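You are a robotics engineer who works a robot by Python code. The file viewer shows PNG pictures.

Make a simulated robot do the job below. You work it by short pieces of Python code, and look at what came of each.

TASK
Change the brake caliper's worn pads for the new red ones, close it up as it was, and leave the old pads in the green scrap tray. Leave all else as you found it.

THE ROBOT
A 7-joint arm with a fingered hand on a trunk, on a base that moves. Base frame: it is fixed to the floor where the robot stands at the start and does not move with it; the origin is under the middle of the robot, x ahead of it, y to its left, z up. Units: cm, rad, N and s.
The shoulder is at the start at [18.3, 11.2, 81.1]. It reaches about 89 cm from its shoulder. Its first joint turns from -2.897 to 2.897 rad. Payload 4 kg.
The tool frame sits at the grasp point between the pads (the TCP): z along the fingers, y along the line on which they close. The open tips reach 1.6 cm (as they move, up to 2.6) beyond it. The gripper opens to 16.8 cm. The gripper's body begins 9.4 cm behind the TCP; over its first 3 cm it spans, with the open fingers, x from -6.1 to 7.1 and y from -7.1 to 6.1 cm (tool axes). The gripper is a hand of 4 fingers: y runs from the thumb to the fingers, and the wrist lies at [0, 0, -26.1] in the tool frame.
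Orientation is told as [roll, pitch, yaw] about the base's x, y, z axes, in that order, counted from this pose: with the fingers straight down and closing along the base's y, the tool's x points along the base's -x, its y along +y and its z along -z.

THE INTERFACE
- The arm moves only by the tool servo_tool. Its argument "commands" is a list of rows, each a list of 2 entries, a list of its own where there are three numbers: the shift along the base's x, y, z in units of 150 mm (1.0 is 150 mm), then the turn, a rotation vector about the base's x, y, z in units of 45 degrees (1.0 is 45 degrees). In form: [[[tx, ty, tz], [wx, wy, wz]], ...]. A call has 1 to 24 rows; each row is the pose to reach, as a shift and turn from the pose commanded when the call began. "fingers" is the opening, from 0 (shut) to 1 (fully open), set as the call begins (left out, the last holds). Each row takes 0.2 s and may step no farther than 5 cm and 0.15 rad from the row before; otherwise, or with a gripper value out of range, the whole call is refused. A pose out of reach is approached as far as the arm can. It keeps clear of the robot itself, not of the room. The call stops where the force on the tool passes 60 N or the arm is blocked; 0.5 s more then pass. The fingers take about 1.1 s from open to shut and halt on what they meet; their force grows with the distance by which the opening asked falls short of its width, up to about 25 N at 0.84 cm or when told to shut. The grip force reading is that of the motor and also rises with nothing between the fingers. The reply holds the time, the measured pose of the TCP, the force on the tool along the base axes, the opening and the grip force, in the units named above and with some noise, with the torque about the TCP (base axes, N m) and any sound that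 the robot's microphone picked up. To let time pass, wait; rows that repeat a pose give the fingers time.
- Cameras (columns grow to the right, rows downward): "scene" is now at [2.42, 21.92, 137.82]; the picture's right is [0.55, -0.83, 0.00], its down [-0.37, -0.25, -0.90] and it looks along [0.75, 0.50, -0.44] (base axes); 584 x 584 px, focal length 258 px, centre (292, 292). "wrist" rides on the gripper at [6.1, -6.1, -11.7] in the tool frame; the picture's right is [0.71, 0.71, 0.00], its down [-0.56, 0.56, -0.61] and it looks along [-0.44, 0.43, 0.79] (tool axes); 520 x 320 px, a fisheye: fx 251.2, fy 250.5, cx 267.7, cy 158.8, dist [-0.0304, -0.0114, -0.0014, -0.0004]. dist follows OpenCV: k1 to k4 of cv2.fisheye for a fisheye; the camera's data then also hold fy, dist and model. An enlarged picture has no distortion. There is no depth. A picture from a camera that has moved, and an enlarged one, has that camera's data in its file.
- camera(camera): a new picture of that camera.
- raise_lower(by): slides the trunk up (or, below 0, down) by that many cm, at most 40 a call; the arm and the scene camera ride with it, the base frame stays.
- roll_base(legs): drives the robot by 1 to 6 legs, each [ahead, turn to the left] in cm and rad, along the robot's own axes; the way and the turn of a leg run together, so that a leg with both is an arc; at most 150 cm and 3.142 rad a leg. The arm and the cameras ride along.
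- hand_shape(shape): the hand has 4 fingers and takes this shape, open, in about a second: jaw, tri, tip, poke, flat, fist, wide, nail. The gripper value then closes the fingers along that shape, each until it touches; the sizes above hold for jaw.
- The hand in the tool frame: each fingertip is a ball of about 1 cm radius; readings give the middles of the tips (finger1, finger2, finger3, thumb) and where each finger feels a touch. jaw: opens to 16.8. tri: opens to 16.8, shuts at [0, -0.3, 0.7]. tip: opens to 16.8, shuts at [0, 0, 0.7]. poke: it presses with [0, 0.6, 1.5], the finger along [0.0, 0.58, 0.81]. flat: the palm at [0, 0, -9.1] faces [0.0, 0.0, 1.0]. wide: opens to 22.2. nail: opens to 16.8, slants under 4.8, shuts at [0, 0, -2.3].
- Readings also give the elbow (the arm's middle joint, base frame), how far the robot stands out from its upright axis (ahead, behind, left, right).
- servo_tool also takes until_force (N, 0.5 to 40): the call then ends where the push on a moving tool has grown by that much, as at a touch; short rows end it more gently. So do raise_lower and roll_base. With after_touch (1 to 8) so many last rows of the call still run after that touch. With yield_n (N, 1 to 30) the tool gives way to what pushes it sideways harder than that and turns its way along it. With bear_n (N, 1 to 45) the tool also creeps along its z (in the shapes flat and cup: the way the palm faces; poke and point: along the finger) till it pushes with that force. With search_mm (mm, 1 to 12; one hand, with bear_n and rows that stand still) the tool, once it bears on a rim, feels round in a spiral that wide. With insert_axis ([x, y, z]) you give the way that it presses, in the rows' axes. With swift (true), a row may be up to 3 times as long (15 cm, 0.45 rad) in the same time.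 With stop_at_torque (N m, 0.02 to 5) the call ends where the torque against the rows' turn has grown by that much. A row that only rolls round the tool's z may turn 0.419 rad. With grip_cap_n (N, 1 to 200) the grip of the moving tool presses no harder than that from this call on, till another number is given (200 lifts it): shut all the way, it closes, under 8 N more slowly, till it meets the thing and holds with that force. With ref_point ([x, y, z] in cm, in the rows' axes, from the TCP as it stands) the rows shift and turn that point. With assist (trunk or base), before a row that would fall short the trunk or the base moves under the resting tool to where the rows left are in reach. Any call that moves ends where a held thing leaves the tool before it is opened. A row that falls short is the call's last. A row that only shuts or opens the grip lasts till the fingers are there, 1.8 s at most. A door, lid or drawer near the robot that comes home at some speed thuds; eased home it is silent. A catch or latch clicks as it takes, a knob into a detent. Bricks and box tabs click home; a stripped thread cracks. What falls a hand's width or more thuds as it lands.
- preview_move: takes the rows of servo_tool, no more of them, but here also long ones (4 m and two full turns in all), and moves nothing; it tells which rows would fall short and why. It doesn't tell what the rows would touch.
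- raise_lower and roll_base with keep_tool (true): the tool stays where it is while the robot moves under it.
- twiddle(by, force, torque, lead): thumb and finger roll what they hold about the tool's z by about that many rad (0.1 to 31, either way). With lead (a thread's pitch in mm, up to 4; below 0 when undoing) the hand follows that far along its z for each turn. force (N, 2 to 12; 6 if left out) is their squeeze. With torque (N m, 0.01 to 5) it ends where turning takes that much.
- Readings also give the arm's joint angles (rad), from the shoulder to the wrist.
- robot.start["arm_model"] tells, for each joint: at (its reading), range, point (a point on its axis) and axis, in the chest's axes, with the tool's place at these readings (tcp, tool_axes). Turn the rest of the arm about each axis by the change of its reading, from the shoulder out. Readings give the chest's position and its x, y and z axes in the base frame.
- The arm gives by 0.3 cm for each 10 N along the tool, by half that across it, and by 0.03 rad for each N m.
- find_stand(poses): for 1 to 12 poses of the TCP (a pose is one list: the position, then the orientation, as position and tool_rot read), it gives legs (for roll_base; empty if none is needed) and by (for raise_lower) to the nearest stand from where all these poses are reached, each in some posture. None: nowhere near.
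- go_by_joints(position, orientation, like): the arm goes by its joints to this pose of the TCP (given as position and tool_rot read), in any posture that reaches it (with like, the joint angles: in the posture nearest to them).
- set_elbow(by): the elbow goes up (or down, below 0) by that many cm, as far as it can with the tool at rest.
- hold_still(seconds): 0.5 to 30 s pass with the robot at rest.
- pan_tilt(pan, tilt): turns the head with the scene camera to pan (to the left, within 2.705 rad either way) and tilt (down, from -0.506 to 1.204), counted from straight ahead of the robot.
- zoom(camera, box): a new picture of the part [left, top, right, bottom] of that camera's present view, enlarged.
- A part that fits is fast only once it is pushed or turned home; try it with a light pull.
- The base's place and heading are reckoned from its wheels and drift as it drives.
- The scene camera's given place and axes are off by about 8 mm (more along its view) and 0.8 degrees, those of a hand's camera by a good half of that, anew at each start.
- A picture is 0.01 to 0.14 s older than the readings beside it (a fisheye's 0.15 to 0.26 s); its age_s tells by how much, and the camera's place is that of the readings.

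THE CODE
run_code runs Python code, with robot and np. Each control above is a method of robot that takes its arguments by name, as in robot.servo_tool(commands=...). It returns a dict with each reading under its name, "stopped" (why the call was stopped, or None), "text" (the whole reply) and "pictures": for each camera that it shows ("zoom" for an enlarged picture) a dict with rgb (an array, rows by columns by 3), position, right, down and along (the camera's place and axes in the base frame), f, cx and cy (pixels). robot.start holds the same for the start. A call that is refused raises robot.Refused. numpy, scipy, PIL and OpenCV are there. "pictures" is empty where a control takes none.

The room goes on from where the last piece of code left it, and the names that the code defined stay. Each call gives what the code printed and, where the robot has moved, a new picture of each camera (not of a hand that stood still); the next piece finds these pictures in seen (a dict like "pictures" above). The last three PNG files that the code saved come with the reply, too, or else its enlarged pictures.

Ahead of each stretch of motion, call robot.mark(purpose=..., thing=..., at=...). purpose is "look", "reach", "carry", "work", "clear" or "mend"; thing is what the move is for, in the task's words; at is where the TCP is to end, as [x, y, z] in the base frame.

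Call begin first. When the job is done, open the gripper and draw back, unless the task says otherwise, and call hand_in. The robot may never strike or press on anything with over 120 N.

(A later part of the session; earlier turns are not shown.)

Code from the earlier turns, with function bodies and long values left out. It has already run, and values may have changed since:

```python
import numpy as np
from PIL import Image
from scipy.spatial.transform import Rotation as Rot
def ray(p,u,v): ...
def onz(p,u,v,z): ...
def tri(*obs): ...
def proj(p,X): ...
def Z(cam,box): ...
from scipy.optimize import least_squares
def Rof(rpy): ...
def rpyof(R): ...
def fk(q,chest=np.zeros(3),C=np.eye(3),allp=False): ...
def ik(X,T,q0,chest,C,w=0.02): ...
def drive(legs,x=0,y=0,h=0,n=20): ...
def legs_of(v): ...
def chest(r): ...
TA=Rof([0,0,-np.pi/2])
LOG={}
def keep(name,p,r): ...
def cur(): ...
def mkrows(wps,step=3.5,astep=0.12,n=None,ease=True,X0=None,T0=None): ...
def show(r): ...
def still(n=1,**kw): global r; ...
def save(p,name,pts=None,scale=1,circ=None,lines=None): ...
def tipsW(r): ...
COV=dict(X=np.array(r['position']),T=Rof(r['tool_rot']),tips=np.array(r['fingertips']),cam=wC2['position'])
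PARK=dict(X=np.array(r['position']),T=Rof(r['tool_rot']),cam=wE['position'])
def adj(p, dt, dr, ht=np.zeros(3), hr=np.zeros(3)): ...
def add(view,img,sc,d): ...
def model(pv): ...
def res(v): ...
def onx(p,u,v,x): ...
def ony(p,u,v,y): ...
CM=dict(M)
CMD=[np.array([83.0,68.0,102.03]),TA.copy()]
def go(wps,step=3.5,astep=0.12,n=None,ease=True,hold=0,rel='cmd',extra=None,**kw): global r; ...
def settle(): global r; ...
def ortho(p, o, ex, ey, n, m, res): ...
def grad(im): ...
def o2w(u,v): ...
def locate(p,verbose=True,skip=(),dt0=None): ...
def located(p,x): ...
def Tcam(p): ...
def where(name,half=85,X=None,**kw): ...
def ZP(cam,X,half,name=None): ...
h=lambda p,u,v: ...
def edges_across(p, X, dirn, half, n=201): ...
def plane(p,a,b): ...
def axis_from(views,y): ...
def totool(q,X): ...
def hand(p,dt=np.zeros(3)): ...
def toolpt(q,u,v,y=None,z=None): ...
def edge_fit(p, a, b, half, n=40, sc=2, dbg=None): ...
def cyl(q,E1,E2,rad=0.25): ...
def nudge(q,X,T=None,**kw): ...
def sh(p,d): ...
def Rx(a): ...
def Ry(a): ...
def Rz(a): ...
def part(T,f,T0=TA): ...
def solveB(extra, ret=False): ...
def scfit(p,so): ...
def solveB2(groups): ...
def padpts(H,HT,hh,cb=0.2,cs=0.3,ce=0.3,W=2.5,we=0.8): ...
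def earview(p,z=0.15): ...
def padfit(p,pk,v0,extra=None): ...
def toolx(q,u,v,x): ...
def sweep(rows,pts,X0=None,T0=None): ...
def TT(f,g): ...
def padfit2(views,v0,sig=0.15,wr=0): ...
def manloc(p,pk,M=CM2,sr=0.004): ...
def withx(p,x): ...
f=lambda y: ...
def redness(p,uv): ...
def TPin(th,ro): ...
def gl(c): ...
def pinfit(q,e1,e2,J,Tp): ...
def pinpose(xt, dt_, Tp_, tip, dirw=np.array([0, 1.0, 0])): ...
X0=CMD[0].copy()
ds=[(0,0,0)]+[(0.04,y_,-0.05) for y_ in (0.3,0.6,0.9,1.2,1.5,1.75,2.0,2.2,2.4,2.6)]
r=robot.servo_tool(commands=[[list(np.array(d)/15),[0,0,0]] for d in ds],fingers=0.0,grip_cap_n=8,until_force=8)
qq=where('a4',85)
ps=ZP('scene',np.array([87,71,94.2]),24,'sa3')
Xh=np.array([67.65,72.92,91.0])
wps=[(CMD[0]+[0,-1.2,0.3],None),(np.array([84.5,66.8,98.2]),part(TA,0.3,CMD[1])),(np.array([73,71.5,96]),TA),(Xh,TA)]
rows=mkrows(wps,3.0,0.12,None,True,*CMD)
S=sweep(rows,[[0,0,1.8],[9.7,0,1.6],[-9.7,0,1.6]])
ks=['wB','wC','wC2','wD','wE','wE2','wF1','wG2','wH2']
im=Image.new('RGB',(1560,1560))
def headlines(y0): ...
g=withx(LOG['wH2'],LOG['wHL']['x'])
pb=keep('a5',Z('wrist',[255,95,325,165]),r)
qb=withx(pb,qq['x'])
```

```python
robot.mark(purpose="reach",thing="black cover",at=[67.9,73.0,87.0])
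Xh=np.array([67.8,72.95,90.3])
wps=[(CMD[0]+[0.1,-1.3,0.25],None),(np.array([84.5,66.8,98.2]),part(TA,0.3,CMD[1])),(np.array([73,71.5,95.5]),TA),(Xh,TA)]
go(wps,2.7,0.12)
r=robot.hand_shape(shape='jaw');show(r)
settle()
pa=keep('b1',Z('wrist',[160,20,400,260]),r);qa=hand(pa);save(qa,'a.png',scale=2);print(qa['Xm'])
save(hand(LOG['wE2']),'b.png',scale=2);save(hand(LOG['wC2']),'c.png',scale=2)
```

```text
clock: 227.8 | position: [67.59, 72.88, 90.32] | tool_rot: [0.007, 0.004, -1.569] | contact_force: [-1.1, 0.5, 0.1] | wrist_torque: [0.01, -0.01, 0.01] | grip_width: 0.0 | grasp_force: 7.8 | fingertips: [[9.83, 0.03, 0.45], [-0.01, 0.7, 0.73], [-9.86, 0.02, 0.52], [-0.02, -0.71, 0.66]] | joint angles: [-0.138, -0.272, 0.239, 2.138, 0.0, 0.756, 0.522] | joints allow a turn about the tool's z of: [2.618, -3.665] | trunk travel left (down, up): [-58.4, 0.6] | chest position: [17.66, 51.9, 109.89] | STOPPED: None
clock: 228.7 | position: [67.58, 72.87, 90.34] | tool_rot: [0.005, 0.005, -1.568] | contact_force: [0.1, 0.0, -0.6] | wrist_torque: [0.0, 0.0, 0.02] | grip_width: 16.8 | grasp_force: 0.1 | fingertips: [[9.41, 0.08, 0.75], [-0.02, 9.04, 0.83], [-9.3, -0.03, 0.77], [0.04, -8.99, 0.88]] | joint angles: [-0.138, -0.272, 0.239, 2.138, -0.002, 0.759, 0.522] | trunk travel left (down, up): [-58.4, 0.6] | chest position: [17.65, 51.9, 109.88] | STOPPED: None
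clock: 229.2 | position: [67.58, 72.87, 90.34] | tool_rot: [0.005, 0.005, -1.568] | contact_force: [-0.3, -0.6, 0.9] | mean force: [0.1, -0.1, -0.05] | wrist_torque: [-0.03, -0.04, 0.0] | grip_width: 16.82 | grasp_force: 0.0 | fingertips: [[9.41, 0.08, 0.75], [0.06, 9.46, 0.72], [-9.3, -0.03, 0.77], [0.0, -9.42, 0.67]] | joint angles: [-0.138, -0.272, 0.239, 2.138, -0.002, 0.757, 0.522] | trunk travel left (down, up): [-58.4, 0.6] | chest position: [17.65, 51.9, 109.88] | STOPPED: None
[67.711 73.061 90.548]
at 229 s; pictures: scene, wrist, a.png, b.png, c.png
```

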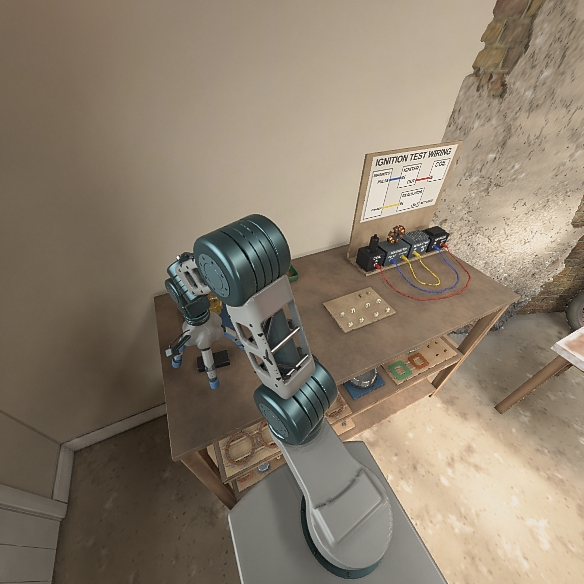

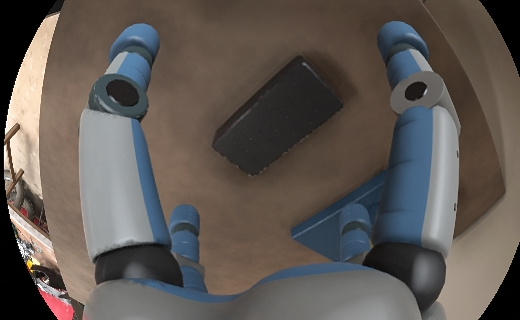

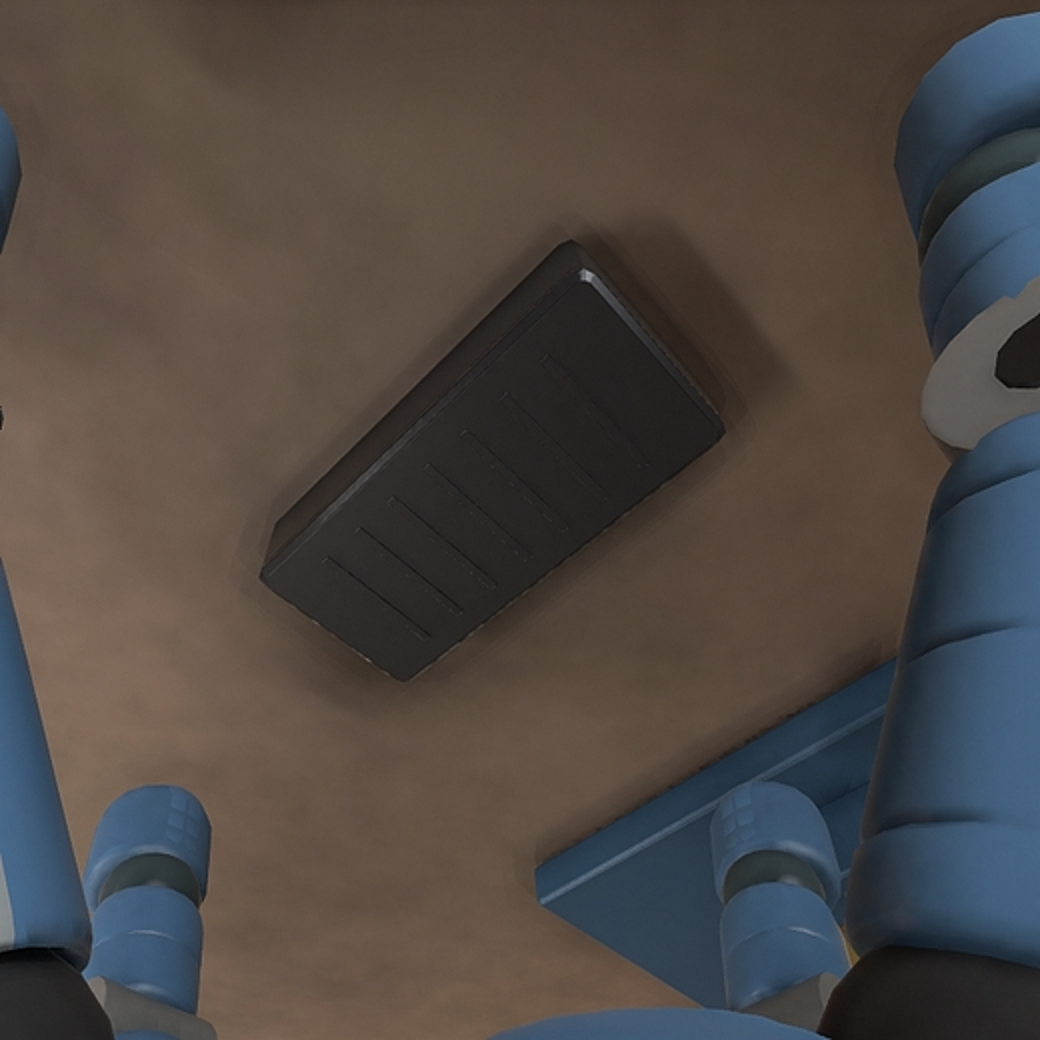

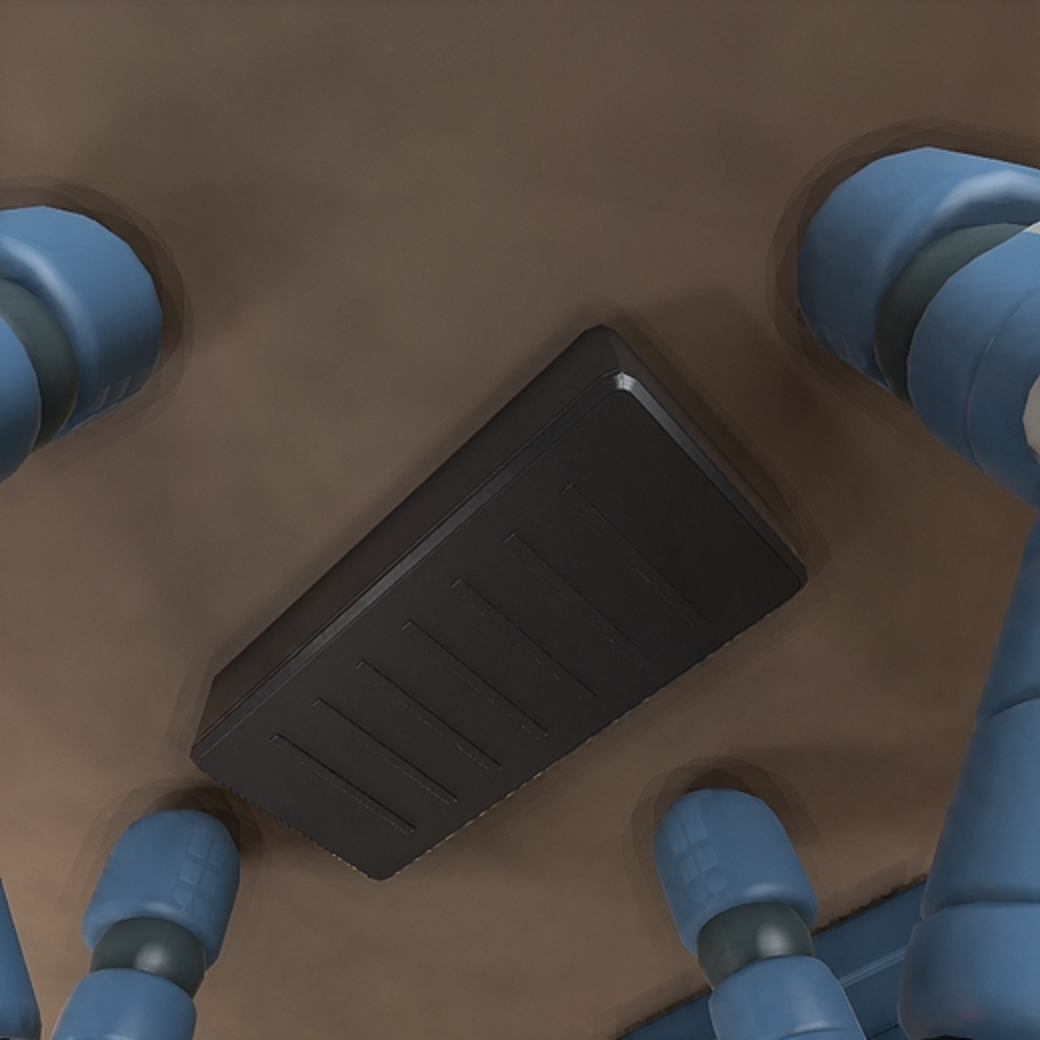

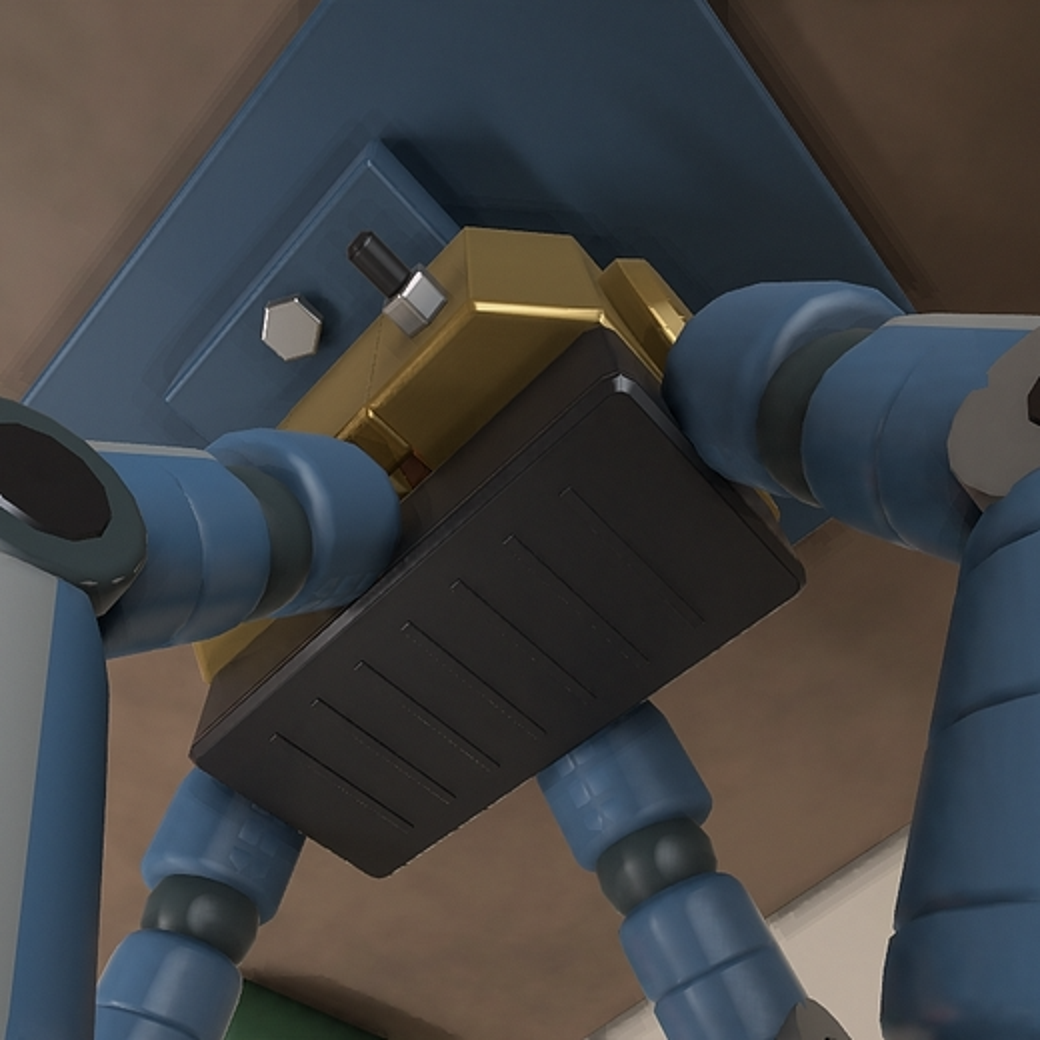

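```python
qC=hand(LOG['wC2'])
cp=dict(FL=(621,384),BL=(804,578),BR=(381,877),FR=(192,754),r1=(566,488),r7=(273,735),r1b=(703,623),r7b=(409,826))
for z in (-0.2,-0.1,0.0): 
    M={k:toolpt(qC,*uv,z=z) for k,uv in cp.items()};print(z,np.mean([M[k] for k in ('FL','BL','BR','FR')],0).round(2),np.mean([M[k] for k in ('r1','r7','r1b','r7b')],0).round(2),np.linalg.norm(M['FL']-M['FR']).round(2))
M={k:toolpt(qC,*uv,z=-0.1) for k,uv in cp.items()};c0=np.mean([M[k] for k in ('FL','BL','BR','FR')],0)
CVM={k:v-c0 for k,v in M.items()};CVM['FLb']=toolpt(qC,601,326,z=1.9)-c0;print({k:v.round(2) for k,v in CVM.items()})
def covfit(q,pk,c,wr=30):
    f=lambda v:np.r_[np.concatenate([proj(q,q['Xm']+q['Tm']@(v[:3]+Rot.from_rotvec(v[3:]).as_matrix()@CVM[k]))[0]-np.array(uv)/2 for k,uv in pk.items()]),wr*v[3:5]]
    s=least_squares(f,np.r_[c,0,0,0],loss='soft_l1');print('cover in tool',s.x.round(3),'res',np.abs(s.fun).mean().round(2));return s.x
cv=covfit(qa,dict(FL=(586,275),BL=(724,430),BR=(403,681),FR=(260,576),r1=(545,355),r7=(326,558),r1b=(648,466),r7b=(428,637),FLb=(570,240)),[0,0,3.3])
print(qa['Xm']+qa['Tm']@cv[:3])
```

```text
-0.2 [ 0.14  0.27 -0.2 ] [ 0.07  0.35 -0.2 ] 8.7
-0.1 [ 0.09  0.33 -0.1 ] [ 0.02  0.41 -0.1 ] 8.78
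0.0 [0.04 0.38 0.  ] [-0.03  0.47  0.  ] 8.85
{'FL': array([ 4.38, -2.  ,  0.  ]), 'BL': array([4.46, 2.  , 0.  ]), 'BR': array([-4.44,  2.1 ,  0.  ]), 'FR': array([-4.39, -2.1 ,  0.  ]), 'r1': array([ 2.99, -1.42,  0.  ]), 'r7': array([-3.14, -1.43,  0.  ]), 'r1b': array([3.  , 1.63, 0.  ]), 'r7b': array([-3.12,  1.54,  0.  ]), 'FLb': array([ 4.43, -2.06,  2.  ])}
cover in tool [ 0.217  0.36   3.389  0.    -0.007  0.002] res 0.44
[68.084 73.296 87.161]
at 229 s; pictures: none, as the robot has not moved
```

```python
d=qa['Tm']@np.array([0.15,0.25,3.3])
go([(CMD[0]+d,None)],step=1.3,fingers=0.72,until_force=4)
assert not r['stopped'] and 'touch' not in r['text']
still(1,fingers=0.0,grip_cap_n=18)
settle()
pa=keep('b2',Z('wrist',[160,20,400,260]),r);qa=hand(pa);save(qa,'a.png',scale=2);print(qa['Xm'])
```

```text
clock: 231.0 | position: [67.9, 73.05, 86.99] | tool_rot: [0.005, 0.005, -1.568] | contact_force: [-0.6, 0.8, -0.1] | wrist_torque: [0.01, -0.01, -0.01] | grip_width: 11.88 | grasp_force: 0.0 | fingertips: [[6.95, -0.01, 0.71], [-0.06, 7.01, 0.66], [-6.86, 0.02, 0.73], [0.03, -7.03, 0.66]] | joint angles: [-0.14, -0.269, 0.337, 2.145, -0.002, 0.653, 0.52] | joints allow a turn about the tool's z of: [2.618, -3.665] | trunk travel left (down, up): [-58.4, 0.6] | chest position: [17.64, 51.9, 109.89] | STOPPED: None
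clock: 234.5 | position: [67.91, 73.07, 86.99] | tool_rot: [0.005, 0.005, -1.568] | contact_force: [-0.4, 0.8, 0.6] | mean force: [-0.02, 0.07, 0.08] | wrist_torque: [0.05, -0.03, 0.02] | grip_width: 5.62 | grasp_force: 18.5 | fingertips: [[5.18, 0.1, 0.67], [0.03, 3.0, 0.6], [-5.17, 0.12, 0.55], [0.05, -2.73, 0.59]] | touch: [[4.5, -0.03, 0.6], [-0.01, 2.35, 0.59], [-4.59, 0.1, 0.57], [-0.02, -2.16, 0.6]] | joint angles: [-0.14, -0.269, 0.337, 2.145, 0.0, 0.653, 0.52] | joints allow a turn about the tool's z of: [2.618, -3.665] | trunk travel left (down, up): [-58.4, 0.6] | chest position: [17.66, 51.9, 109.88] | STOPPED: None
clock: 235.0 | position: [67.9, 73.07, 86.99] | tool_rot: [0.005, 0.005, -1.568] | contact_force: [-0.5, 0.1, -0.4] | mean force: [-0.2, 0.19, -0.28] | wrist_torque: [0.0, 0.0, -0.02] | grip_width: 5.61 | grasp_force: 18.4 | fingertips: [[5.18, 0.1, 0.67], [0.03, 3.0, 0.6], [-5.17, 0.12, 0.55], [0.05, -2.73, 0.59]] | touch: [[4.55, -0.03, 0.62], [-0.05, 2.34, 0.64], [-4.53, 0.02, 0.56], [0.01, -2.08, 0.58]] | joint angles: [-0.14, -0.269, 0.337, 2.145, -0.002, 0.653, 0.52] | trunk travel left (down, up): [-58.4, 0.6] | chest position: [17.66, 51.9, 109.88] | STOPPED: None
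[68.052 73.208 87.22 ]
at 235 s; pictures: scene, wrist, a.png
```

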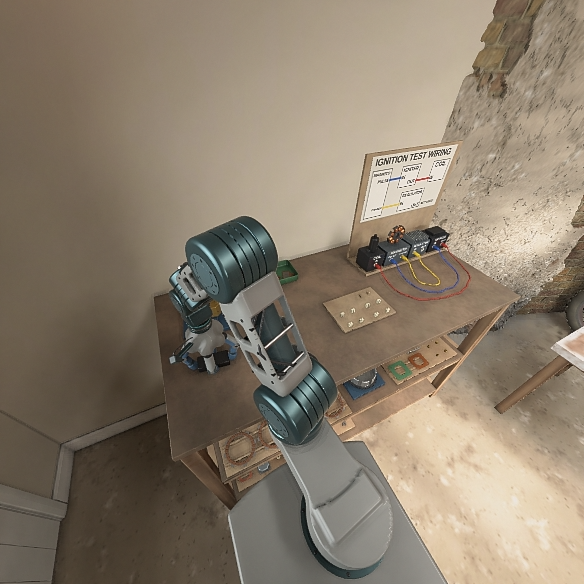

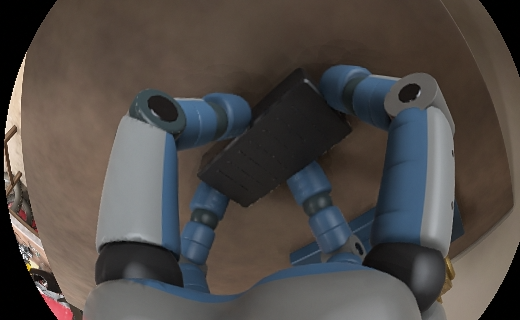

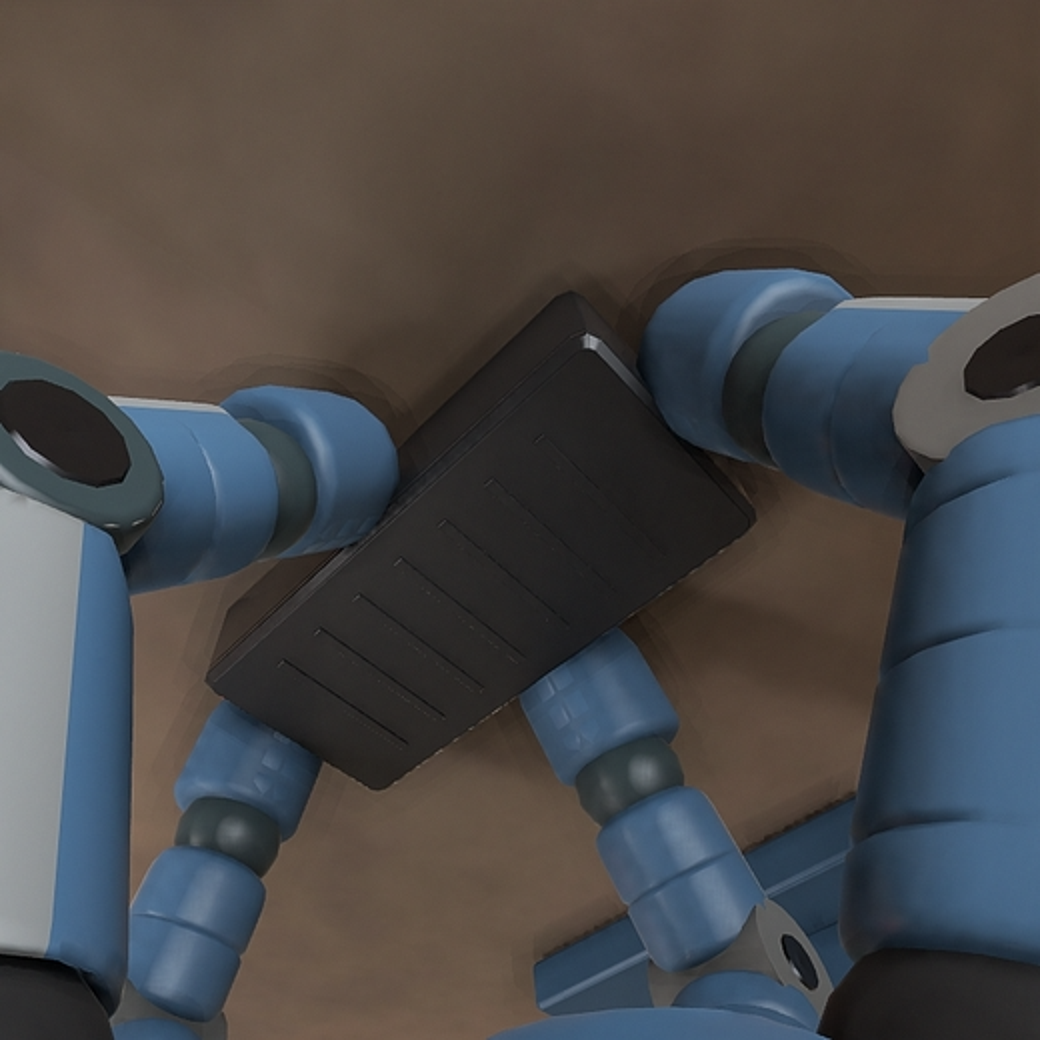

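```python
cv=covfit(qa,dict(FL=(590,342),BL=(754,520),BR=(378,789),FR=(207,679),r1=(539,436),r7=(281,660),r1b=(664,556),r7b=(406,743),FLb=(570,292)),[0,0.1,0.1])
robot.mark(purpose="carry",thing="black cover",at=[86.8,72.9,95.15])
Xa=np.array([86.9,72.95,97.5])
wps=[(CMD[0]+[0.3,0,3.0],None),(np.array([74,73,96.3]),TA),(np.array([82.5,73,98.6]),TA),(Xa,TA)]
rows=mkrows(wps,2.6,0.12,None,True,*CMD);print(len(rows))
S=sweep(rows,[[0,2.4,2.1],[0,4.2,1.8]]);print(S.round(1).reshape(len(S),-1))
t=robot.preview_move(commands=rows)['text'];print(t);assert 'every row' in t
assert all(s[0][2]>95.3 for s in S if s[1][0]>81)
go(wps,2.6,0.12)
settle()
pa=keep('b3',Z('wrist',[175,5,385,215]),r);qa=hand(pa);save(qa,'a.png',scale=2,pts=list(CM.values()));print(qa['Xm'])
```

```text
cover in tool [ 0.003  0.065  0.058  0.006 -0.007  0.001] res 0.44
12
[[70.6 73.1 86.5 72.4 73.1 86.8]
 [70.8 73.1 88.2 72.6 73.1 88.5]
 [71.7 73.1 90.  73.5 73.1 90.3]
 [73.2 73.1 91.9 75.  73.1 92.2]
 [75.2 73.  93.5 77.  73.  93.8]
 [77.2 73.  94.6 79.  73.  94.9]
 [79.4 73.  95.4 81.2 73.  95.7]
 [81.8 73.  96.1 83.6 73.  96.4]
 [84.1 73.  96.5 85.9 73.  96.8]
 [86.1 73.  96.4 87.9 73.  96.7]
 [87.8 73.  96.  89.6 73.  96.3]
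 [89.3 73.  95.4 91.1 73.  95.7]]
every row is in reach
fingertips at the last pose, as now bent (base frame): [[87.0, 78.0, 97.0], [90.0, 72.8, 97.0], [87.0, 67.6, 96.9], [84.3, 72.8, 96.9]]
clock: 237.9 | position: [87.06, 72.93, 97.35] | tool_rot: [0.004, 0.005, -1.568] | contact_force: [0.9, 0.9, -0.2] | wrist_torque: [0.02, -0.01, 0.01] | grip_width: 5.61 | grasp_force: 18.1 | fingertips: [[5.18, 0.1, 0.67], [0.03, 3.0, 0.6], [-5.17, 0.12, 0.55], [0.0, -2.79, 0.55]] | touch: [[4.53, -0.02, 0.56], [0.02, 2.26, 0.57], [-4.6, -0.01, 0.59], [0.02, -2.04, 0.64]] | joint angles: [-0.106, -0.115, 0.792, 0.988, -0.012, 1.356, 0.342] | joints allow a turn about the tool's z of: [2.793, -4.189] | trunk travel left (down, up): [-58.4, 0.6] | chest position: [17.66, 51.93, 109.99] | STOPPED: None
clock: 238.4 | position: [87.07, 72.92, 97.35] | tool_rot: [0.005, 0.005, -1.568] | contact_force: [0.1, 0.7, 0.6] | mean force: [0.05, -0.32, -0.54] | wrist_torque: [0.05, -0.04, 0.01] | grip_width: 5.61 | grasp_force: 18.1 | fingertips: [[5.18, 0.1, 0.67], [0.03, 3.0, 0.6], [-5.17, 0.12, 0.55], [-0.04, -2.71, 0.55]] | touch: [[4.52, 0.03, 0.66], [0.01, 2.27, 0.6], [-4.58, 0.13, 0.64], [-0.07, -2.12, 0.61]] | joint angles: [-0.106, -0.117, 0.789, 0.995, -0.009, 1.351, 0.342] | trunk travel left (down, up): [-58.4, 0.6] | chest position: [17.68, 51.93, 109.99] | STOPPED: None
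[87.196 72.882 97.606]
at 238 s; pictures: scene, wrist, a.png
```

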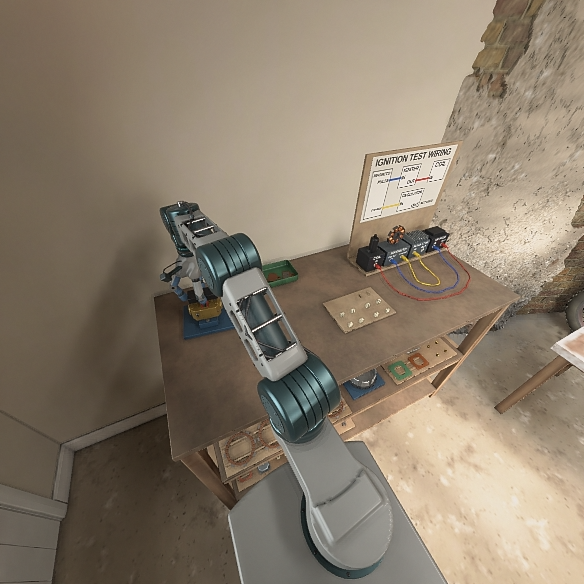

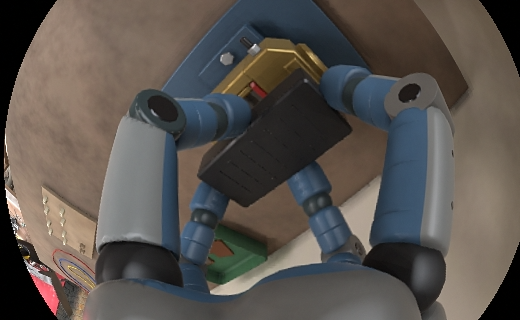

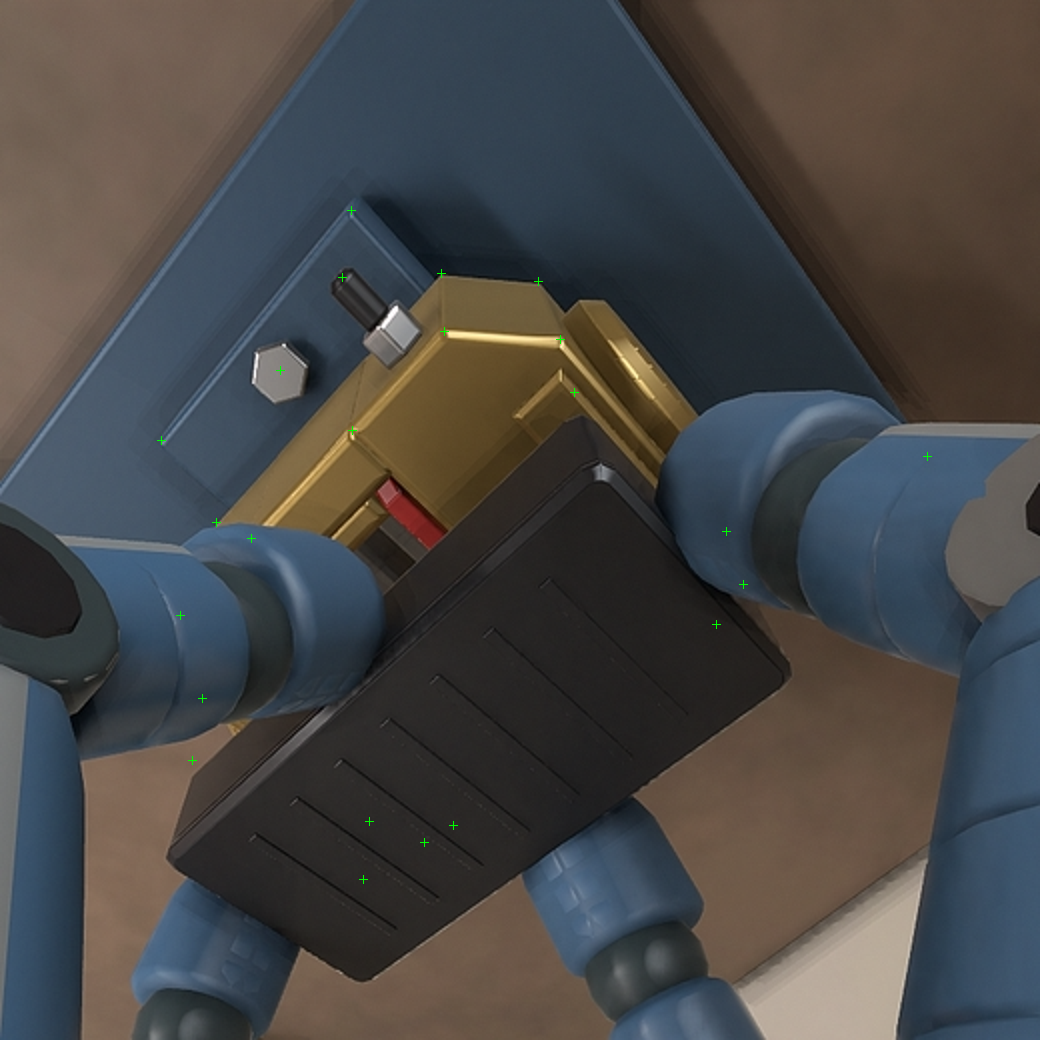

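```python
xC=manloc(LOG['wC2'],dict(FL=(474,307),LF=(603,317),sL=(369,412),bolt=(292,327),FLb=(467,227),LFb=(572,236),bL=(368,160),bR=(168,396)))
qCm=withx(LOG['wC2'],xC);seat=qCm['Xm']+qCm['Tm']@c0;print('seat',seat,rpyof(qCm['Tm']))
xN=manloc(pa,dict(FL=(445,333),LF=(562,342),sL=(352,432),bolt=(280,372),FLb=(443,277),LFb=(538,282),bL=(352,213),bR=(162,442)))
qa=withx(pa,xN)
cv=covfit(qa,dict(FL=(602,473),BL=(790,677),BR=(364,981),FR=(167,856),r1=(546,580),r7=(254,835),r1b=(686,716),r7b=(396,932),FLb=(580,417)),[0,0.1,0.1])
now=qa['Xm']+qa['Tm']@cv[:3];Rn=qa['Tm']@Rot.from_rotvec(cv[3:]).as_matrix();rv=Rot.from_matrix(qCm['Tm']@Rn.T).as_rotvec()
print('now',now,'shift',seat-now,'rot',rv)
```

```text
manloc [ 0.004 -0.013 -0.101 -0.002 -0.001  0.001] {'FL': [-0.4, -0.0], 'LF': [-0.4, -0.1], 'sL': [0.9, -0.9], 'bolt': [0.1, 0.5], 'FLb': [0.2, 0.1], 'LFb': [-0.1, -0.1], 'bL': [0.8, -0.2], 'bR': [-1.3, 1.3]}
seat [86.959 73.069 95.313] [ 0.007 -0.006 -1.569]
manloc [-0.022  0.005 -0.024  0.     0.     0.   ] {'FL': [-0.1, -0.0], 'LF': [-0.3, -0.0], 'sL': [0.4, 0.0], 'bolt': [0.3, 0.2], 'FLb': [-0.4, -0.7], 'LFb': [0.4, 0.7], 'bL': [-0.2, -0.3], 'bR': [-0.0, 0.1]}
cover in tool [ 0.017  0.071  0.031  0.001 -0.008 -0.002] res 0.71
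now [87.246 72.908 97.55 ] shift [-0.286  0.161 -2.237] rot [-0.004 -0.002 -0.001]
at 238 s; pictures: none, as the robot has not moved
```

```python
dR=Rot.from_rotvec([-0.003,0,0]).as_matrix()
go([(CMD[0]+[-0.27,0.14,-0.45],dR@CMD[1]),(CMD[0]+[-0.27,0.14,-1.8],None)],n=5,until_force=4)
settle()
pa=keep('b4',Z('wrist',[175,5,385,215]),r);qa=hand(pa);save(qa,'a.png',scale=2,pts=list(CM.values()));print(qa['Xm'])
```

```text
clock: 239.8 | position: [86.6, 73.01, 95.64] | tool_rot: [0.002, -0.005, -1.568] | contact_force: [0.5, 1.2, -0.1] | wrist_torque: [0.01, -0.01, 0.01] | grip_width: 5.61 | grasp_force: 17.7 | fingertips: [[5.18, 0.1, 0.67], [0.03, 3.0, 0.6], [-5.17, 0.12, 0.55], [-0.04, -2.71, 0.55]] | touch: [[4.47, -0.01, 0.59], [0.0, 2.28, 0.58], [-4.58, -0.01, 0.59], [0.07, -2.13, 0.52]] | joint angles: [-0.106, -0.129, 0.787, 1.054, 0.019, 1.3, 0.328] | joints allow a turn about the tool's z of: [2.793, -4.363] | trunk travel left (down, up): [-58.4, 0.6] | chest position: [17.68, 51.93, 109.99] | STOPPED: None
clock: 240.3 | position: [86.61, 73.02, 95.66] | tool_rot: [0.002, -0.005, -1.568] | contact_force: [0.9, -0.9, -0.5] | mean force: [0.04, 0.05, -0.52] | wrist_torque: [-0.04, 0.03, 0.01] | grip_width: 5.61 | grasp_force: 17.5 | fingertips: [[5.18, 0.1, 0.67], [0.03, 3.0, 0.6], [-5.17, 0.12, 0.55], [-0.04, -2.71, 0.55]] | touch: [[4.48, 0.02, 0.61], [0.02, 2.3, 0.6], [-4.55, 0.02, 0.59], [0.0, -2.04, 0.56]] | joint angles: [-0.106, -0.129, 0.787, 1.052, 0.019, 1.3, 0.328] | trunk travel left (down, up): [-58.4, 0.6] | chest position: [17.68, 51.93, 109.99] | STOPPED: None
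[86.704 72.997 95.953]
at 240 s; pictures: scene, wrist, a.png
```

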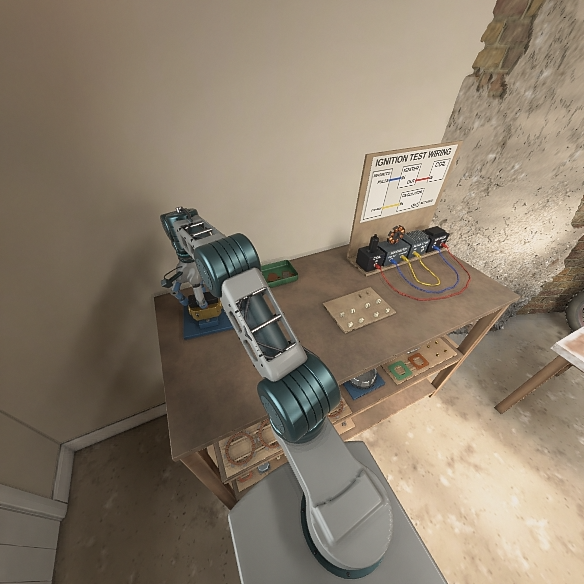

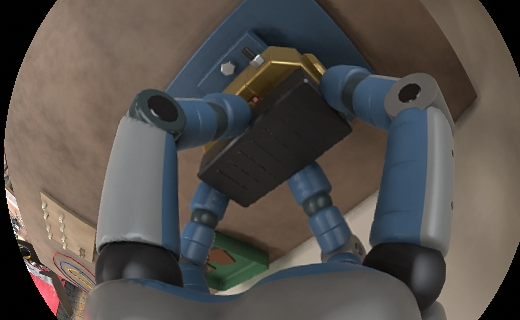

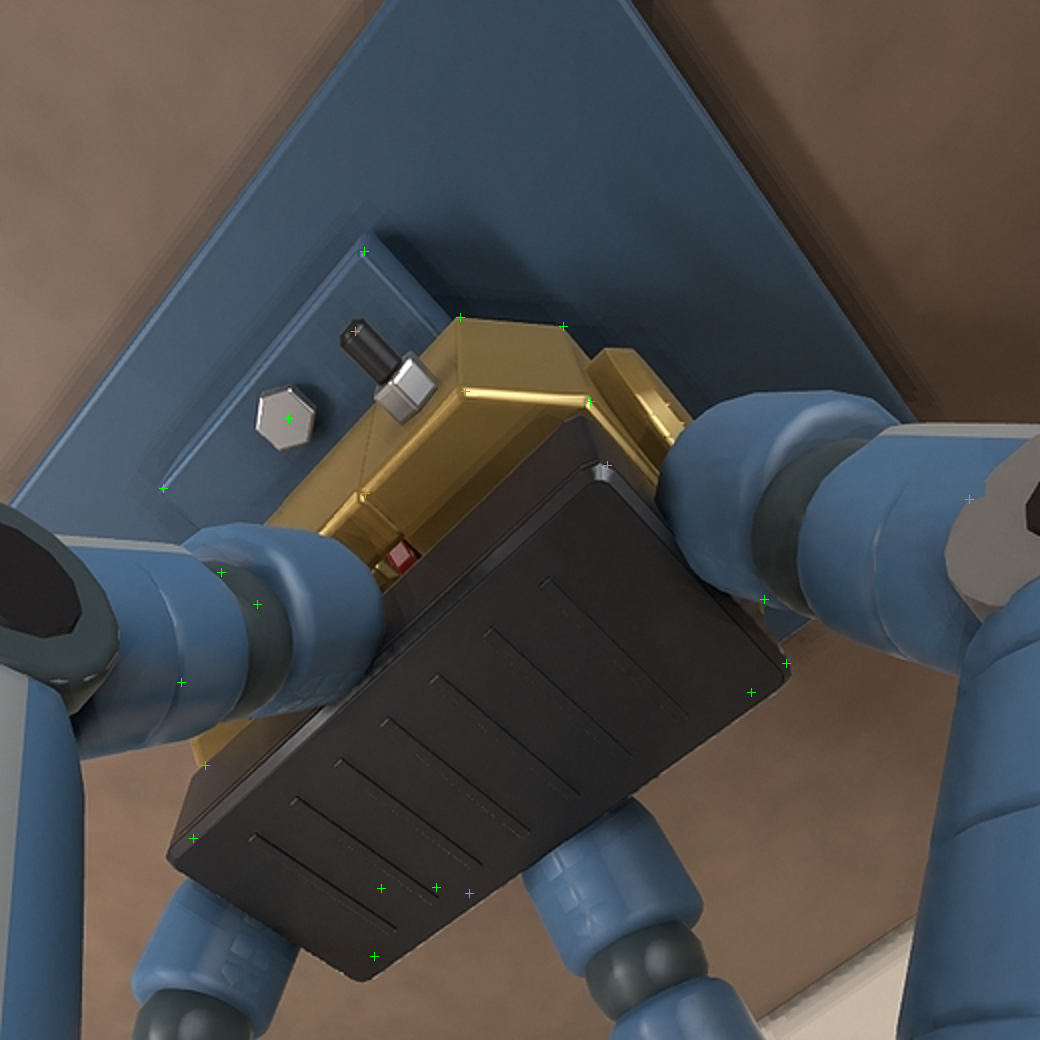

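```python
xN=manloc(pa,dict(FL=(465,391),LF=(589,401),sL=(361,495),bolt=(286,418),FLb=(458,318),LFb=(561,327),bL=(362,251),bR=(162,489)))
qa=withx(pa,xN);now=qa['Xm']+qa['Tm']@cv[:3];Rn=qa['Tm']@Rot.from_rotvec(cv[3:]).as_matrix();rv=Rot.from_matrix(qCm['Tm']@Rn.T).as_rotvec()
print('now',now,'shift',seat-now,'rot',rv,CMD[0],rpyof(CMD[1]))
# bottom corner against the caliper's corner, first and now
print(totool(qCm,qCm['Xm']),onz(qCm,601/2,326/2,93.3),onz(qa,580/2,417/2,93.3+now[2]-seat[2]))
```

```text
manloc [ 0.033  0.008 -0.046  0.001 -0.     0.   ] {'FL': [-1.2, 0.3], 'LF': [-0.1, 0.1], 'sL': [0.9, -0.4], 'bolt': [0.1, 0.1], 'FLb': [0.3, -0.1], 'LFb': [0.2, -0.4], 'bL': [0.1, 0.2], 'bR': [-0.6, 0.0]}
now [86.81  73.028 95.874] shift [ 0.15   0.04  -0.561] rot [ 0.006 -0.005 -0.   ] [86.63 73.09 95.7 ] [-0.    -0.003 -1.571]
[0. 0. 0.] [84.901 77.485 93.3  ] [84.72  77.417 93.861]
at 240 s; pictures: none, as the robot has not moved
```

```python
X0=CMD[0].copy()
robot.mark(purpose="work",thing="black cover",at=[86.78,73.05,95.1])
ds=[(0.16,0.03,z_) for z_ in (-0.08,-0.22,-0.38,-0.55,-0.72,-0.9,-1.08,-1.25)]
r=robot.servo_tool(commands=[[list(np.array(d)/15),[0,0,0]] for d in ds],until_force=18);print(r['text'])
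if not r['stopped']: CMD[0]=X0+ds[-1]
else: CMD[0],CMD[1]=cur()
settle()
pa=keep('b5',Z('wrist',[175,5,385,215]),r);qa=hand(pa);save(qa,'a.png',scale=2,pts=list(CM.values()));print(qa['Xm'])
```

```text
clock: 242.4
position: [86.82, 73.05, 95.11]
tool_rot: [0.007, 0.0, -1.569]
contact_force: [-3.8, -0.4, 12.1]
wrist_torque: [0.07, 0.02, -0.01]
grip_width: 5.64
grasp_force: 17.5
shape: jaw
fingertips: [[5.13, 0.04, 0.6], [0.05, 2.86, 0.55], [-5.17, 0.12, 0.55], [-0.04, -2.71, 0.55]]
touch: [[4.51, -0.02, 0.59], [-0.04, 2.31, 0.62], [-4.63, 0.01, 0.64], [-0.06, -2.11, 0.63]]
joint angles: [-0.105, -0.127, 0.803, 1.052, 0.01, 1.281, 0.333]
elbow: [59.9, 63.54, 125.72]
joints allow a turn about the tool's z of: [2.793, -4.363]
trunk travel left (down, up): [-58.4, 0.6]
robot x, y, heading: [17.92, 52.17, 0.114]
stands out: [78.9, 25.5, 26.7, 26.7]
chest position: [17.56, 51.86, 110.02]
chest axes: [[0.9937, 0.1123, 0.0012], [-0.1123, 0.9937, 0.0001], [-0.0012, -0.0003, 1.0]]
head pan, tilt: [-0.419, 0.75]
heard: snap
clock: 242.9 | position: [86.82, 73.05, 95.11] | tool_rot: [0.007, 0.0, -1.569] | contact_force: [-3.3, -1.0, 11.2] | mean force: [-3.5, -0.24, 12.06] | wrist_torque: [0.06, 0.03, -0.01] | grip_width: 5.64 | grasp_force: 18.2 | fingertips: [[5.13, 0.04, 0.6], [0.05, 2.86, 0.55], [-5.17, 0.12, 0.55], [-0.04, -2.71, 0.55]] | touch: [[4.43, -0.02, 0.61], [0.02, 2.39, 0.62], [-4.68, -0.02, 0.6], [0.01, -2.11, 0.66]] | joint angles: [-0.105, -0.127, 0.803, 1.052, 0.01, 1.281, 0.333] | trunk travel left (down, up): [-58.4, 0.6] | chest position: [17.56, 51.86, 110.01] | STOPPED: None
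[86.765 72.98  95.288]
at 243 s; pictures: scene, wrist, a.png
```

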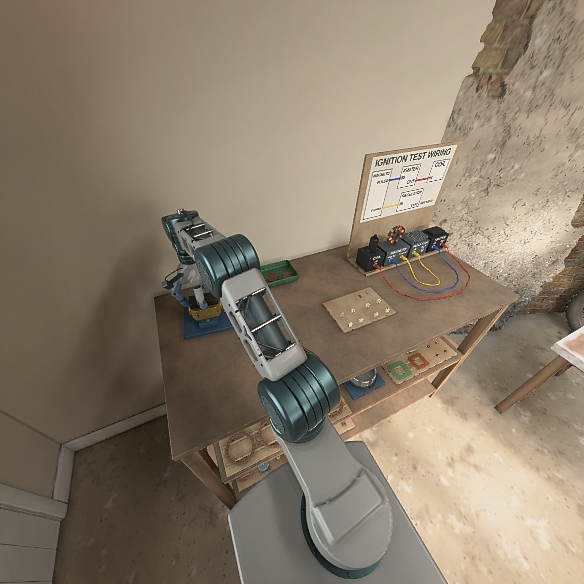

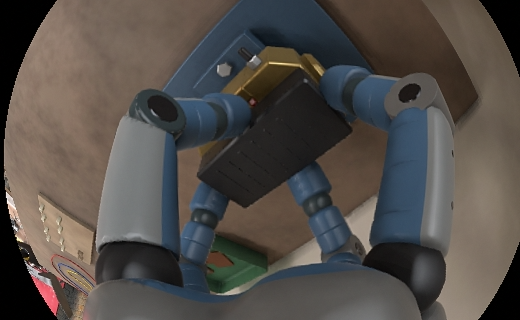

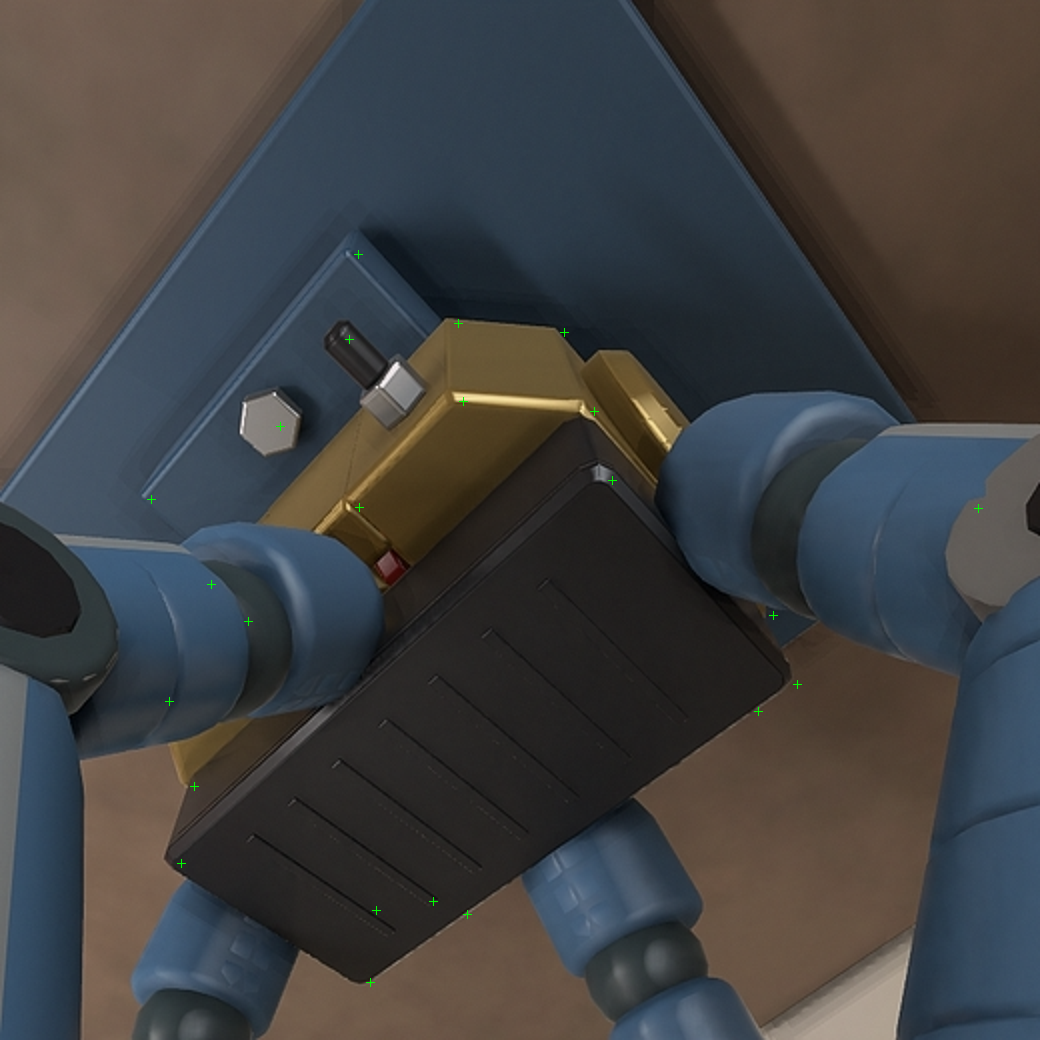

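```python
X0=CMD[0].copy()
ds=[(-0.04,0,0.35),(-0.08,0,0.62),(-0.08,0,0.8),(-0.08,0,0.8),(-0.08,0,0.8),(-0.08,0,0.8)]
r=robot.servo_tool(commands=[[list(np.array(d)/15),[0,0,0]] for d in ds]);print(r['text'])
CMD[0]=X0+ds[-1]
```

```text
clock: 244.3
position: [86.82, 73.05, 95.16]
tool_rot: [0.0, -0.001, -1.569]
contact_force: [-0.3, -1.1, -5.6]
mean force: [-0.72, -0.67, -4.57]
wrist_torque: [0.14, 0.0, -0.01]
grip_width: 5.64
grasp_force: 18.0
shape: jaw
fingertips: [[5.23, 0.01, 0.62], [0.05, 2.86, 0.55], [-5.17, 0.12, 0.55], [-0.04, -2.71, 0.55]]
touch: [[4.51, -0.01, 0.62], [0.01, 2.3, 0.55], [-4.64, 0.0, 0.58], [0.0, -2.12, 0.55]]
joint angles: [-0.105, -0.126, 0.798, 1.056, 0.005, 1.286, 0.337]
elbow: [59.89, 63.32, 125.56]
joints allow a turn about the tool's z of: [2.793, -4.363]
trunk travel left (down, up): [-58.4, 0.6]
robot x, y, heading: [17.92, 52.17, 0.114]
stands out: [78.9, 25.5, 26.7, 26.7]
chest position: [17.6, 51.9, 110.02]
chest axes: [[0.9937, 0.1121, -0.0004], [-0.1121, 0.9937, -0.0001], [0.0003, 0.0001, 1.0]]
head pan, tilt: [-0.419, 0.75]
at 244 s; pictures: scene, wrist
```

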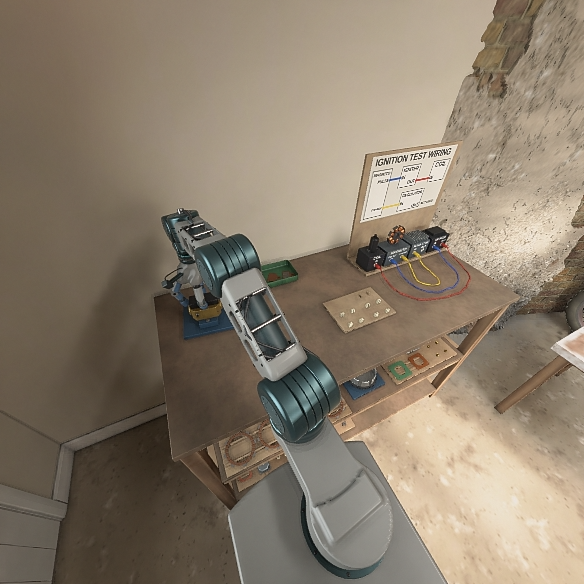

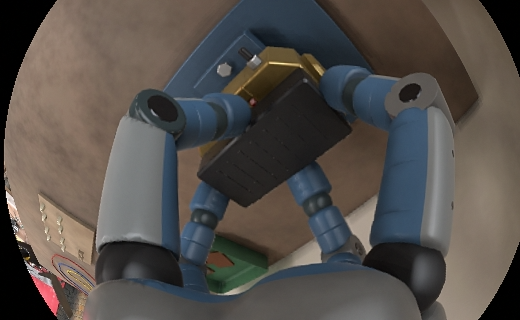

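```python
Xe=np.array([76.0,58.0,104.0])
robot.mark(purpose="clear",thing="black cover",at=Xe.tolist())
X0=CMD[0].copy()
pre=[[list(np.array([0,0,-0.2])/15),[0,0,0]]]*2
rows=mkrows([(X0+[-0.3,0,3.5],None),(X0+[-4,-5,7.0],None),(Xe,None)],3.0,0.12,None,True,*CMD)
t=robot.preview_move(commands=pre+rows)['text'];print(t);assert 'every row' in t
r=robot.servo_tool(commands=pre+rows,fingers=0.85);print(r['text']);CMD[0]=Xe
settle()
ps=ZP('scene',np.array([87,73,92]),28,'sfin');save(ps,'a.png',scale=2)
pw=ZP('wrist',np.array([87,73,94]),60,'wfin');save(pw,'b.png',scale=2)
```

```text
every row is in reach
fingertips at the last pose, as now bent (base frame): [[76.1, 63.1, 103.4], [79.0, 57.9, 103.5], [76.1, 52.7, 103.5], [73.4, 57.9, 103.4]]
clock: 247.2
position: [76.15, 58.08, 103.84]
tool_rot: [0.005, -0.004, -1.569]
contact_force: [0.7, -0.8, 0.1]
wrist_torque: [0.02, -0.01, -0.02]
grip_width: 14.29
grasp_force: 0.0
shape: jaw
fingertips: [[8.17, 0.03, 0.59], [0.01, 8.07, 0.63], [-8.06, -0.07, 0.69], [0.07, -7.98, 0.69]]
joint angles: [0.099, -0.134, 0.164, 1.717, 0.012, 1.255, 0.134]
elbow: [47.97, 53.78, 135.28]
joints allow a turn about the tool's z of: [3.142, -3.316]
trunk travel left (down, up): [-58.4, 0.6]
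robot x, y, heading: [17.92, 52.17, 0.114]
stands out: [68.5, 25.5, 26.7, 26.7]
chest position: [17.57, 51.9, 110.03]
chest axes: [[0.9937, 0.1122, -0.0001], [-0.1122, 0.9937, -0.0001], [0.0001, 0.0001, 1.0]]
head pan, tilt: [-0.419, 0.75]
clock: 247.7 | position: [76.07, 58.1, 103.92] | tool_rot: [0.003, -0.005, -1.568] | contact_force: [-0.2, -0.5, -0.5] | mean force: [0.2, -0.4, -0.09] | wrist_torque: [-0.01, -0.03, 0.01] | grip_width: 14.29 | grasp_force: 0.0 | fingertips: [[8.17, 0.03, 0.59], [0.01, 8.07, 0.63], [-8.06, -0.07, 0.69], [0.07, -7.98, 0.69]] | joint angles: [0.098, -0.136, 0.168, 1.716, 0.016, 1.258, 0.134] | trunk travel left (down, up): [-58.4, 0.6] | chest position: [17.57, 51.9, 110.03] | STOPPED: None
at 248 s; pictures: scene, wrist, a.png, b.png
```

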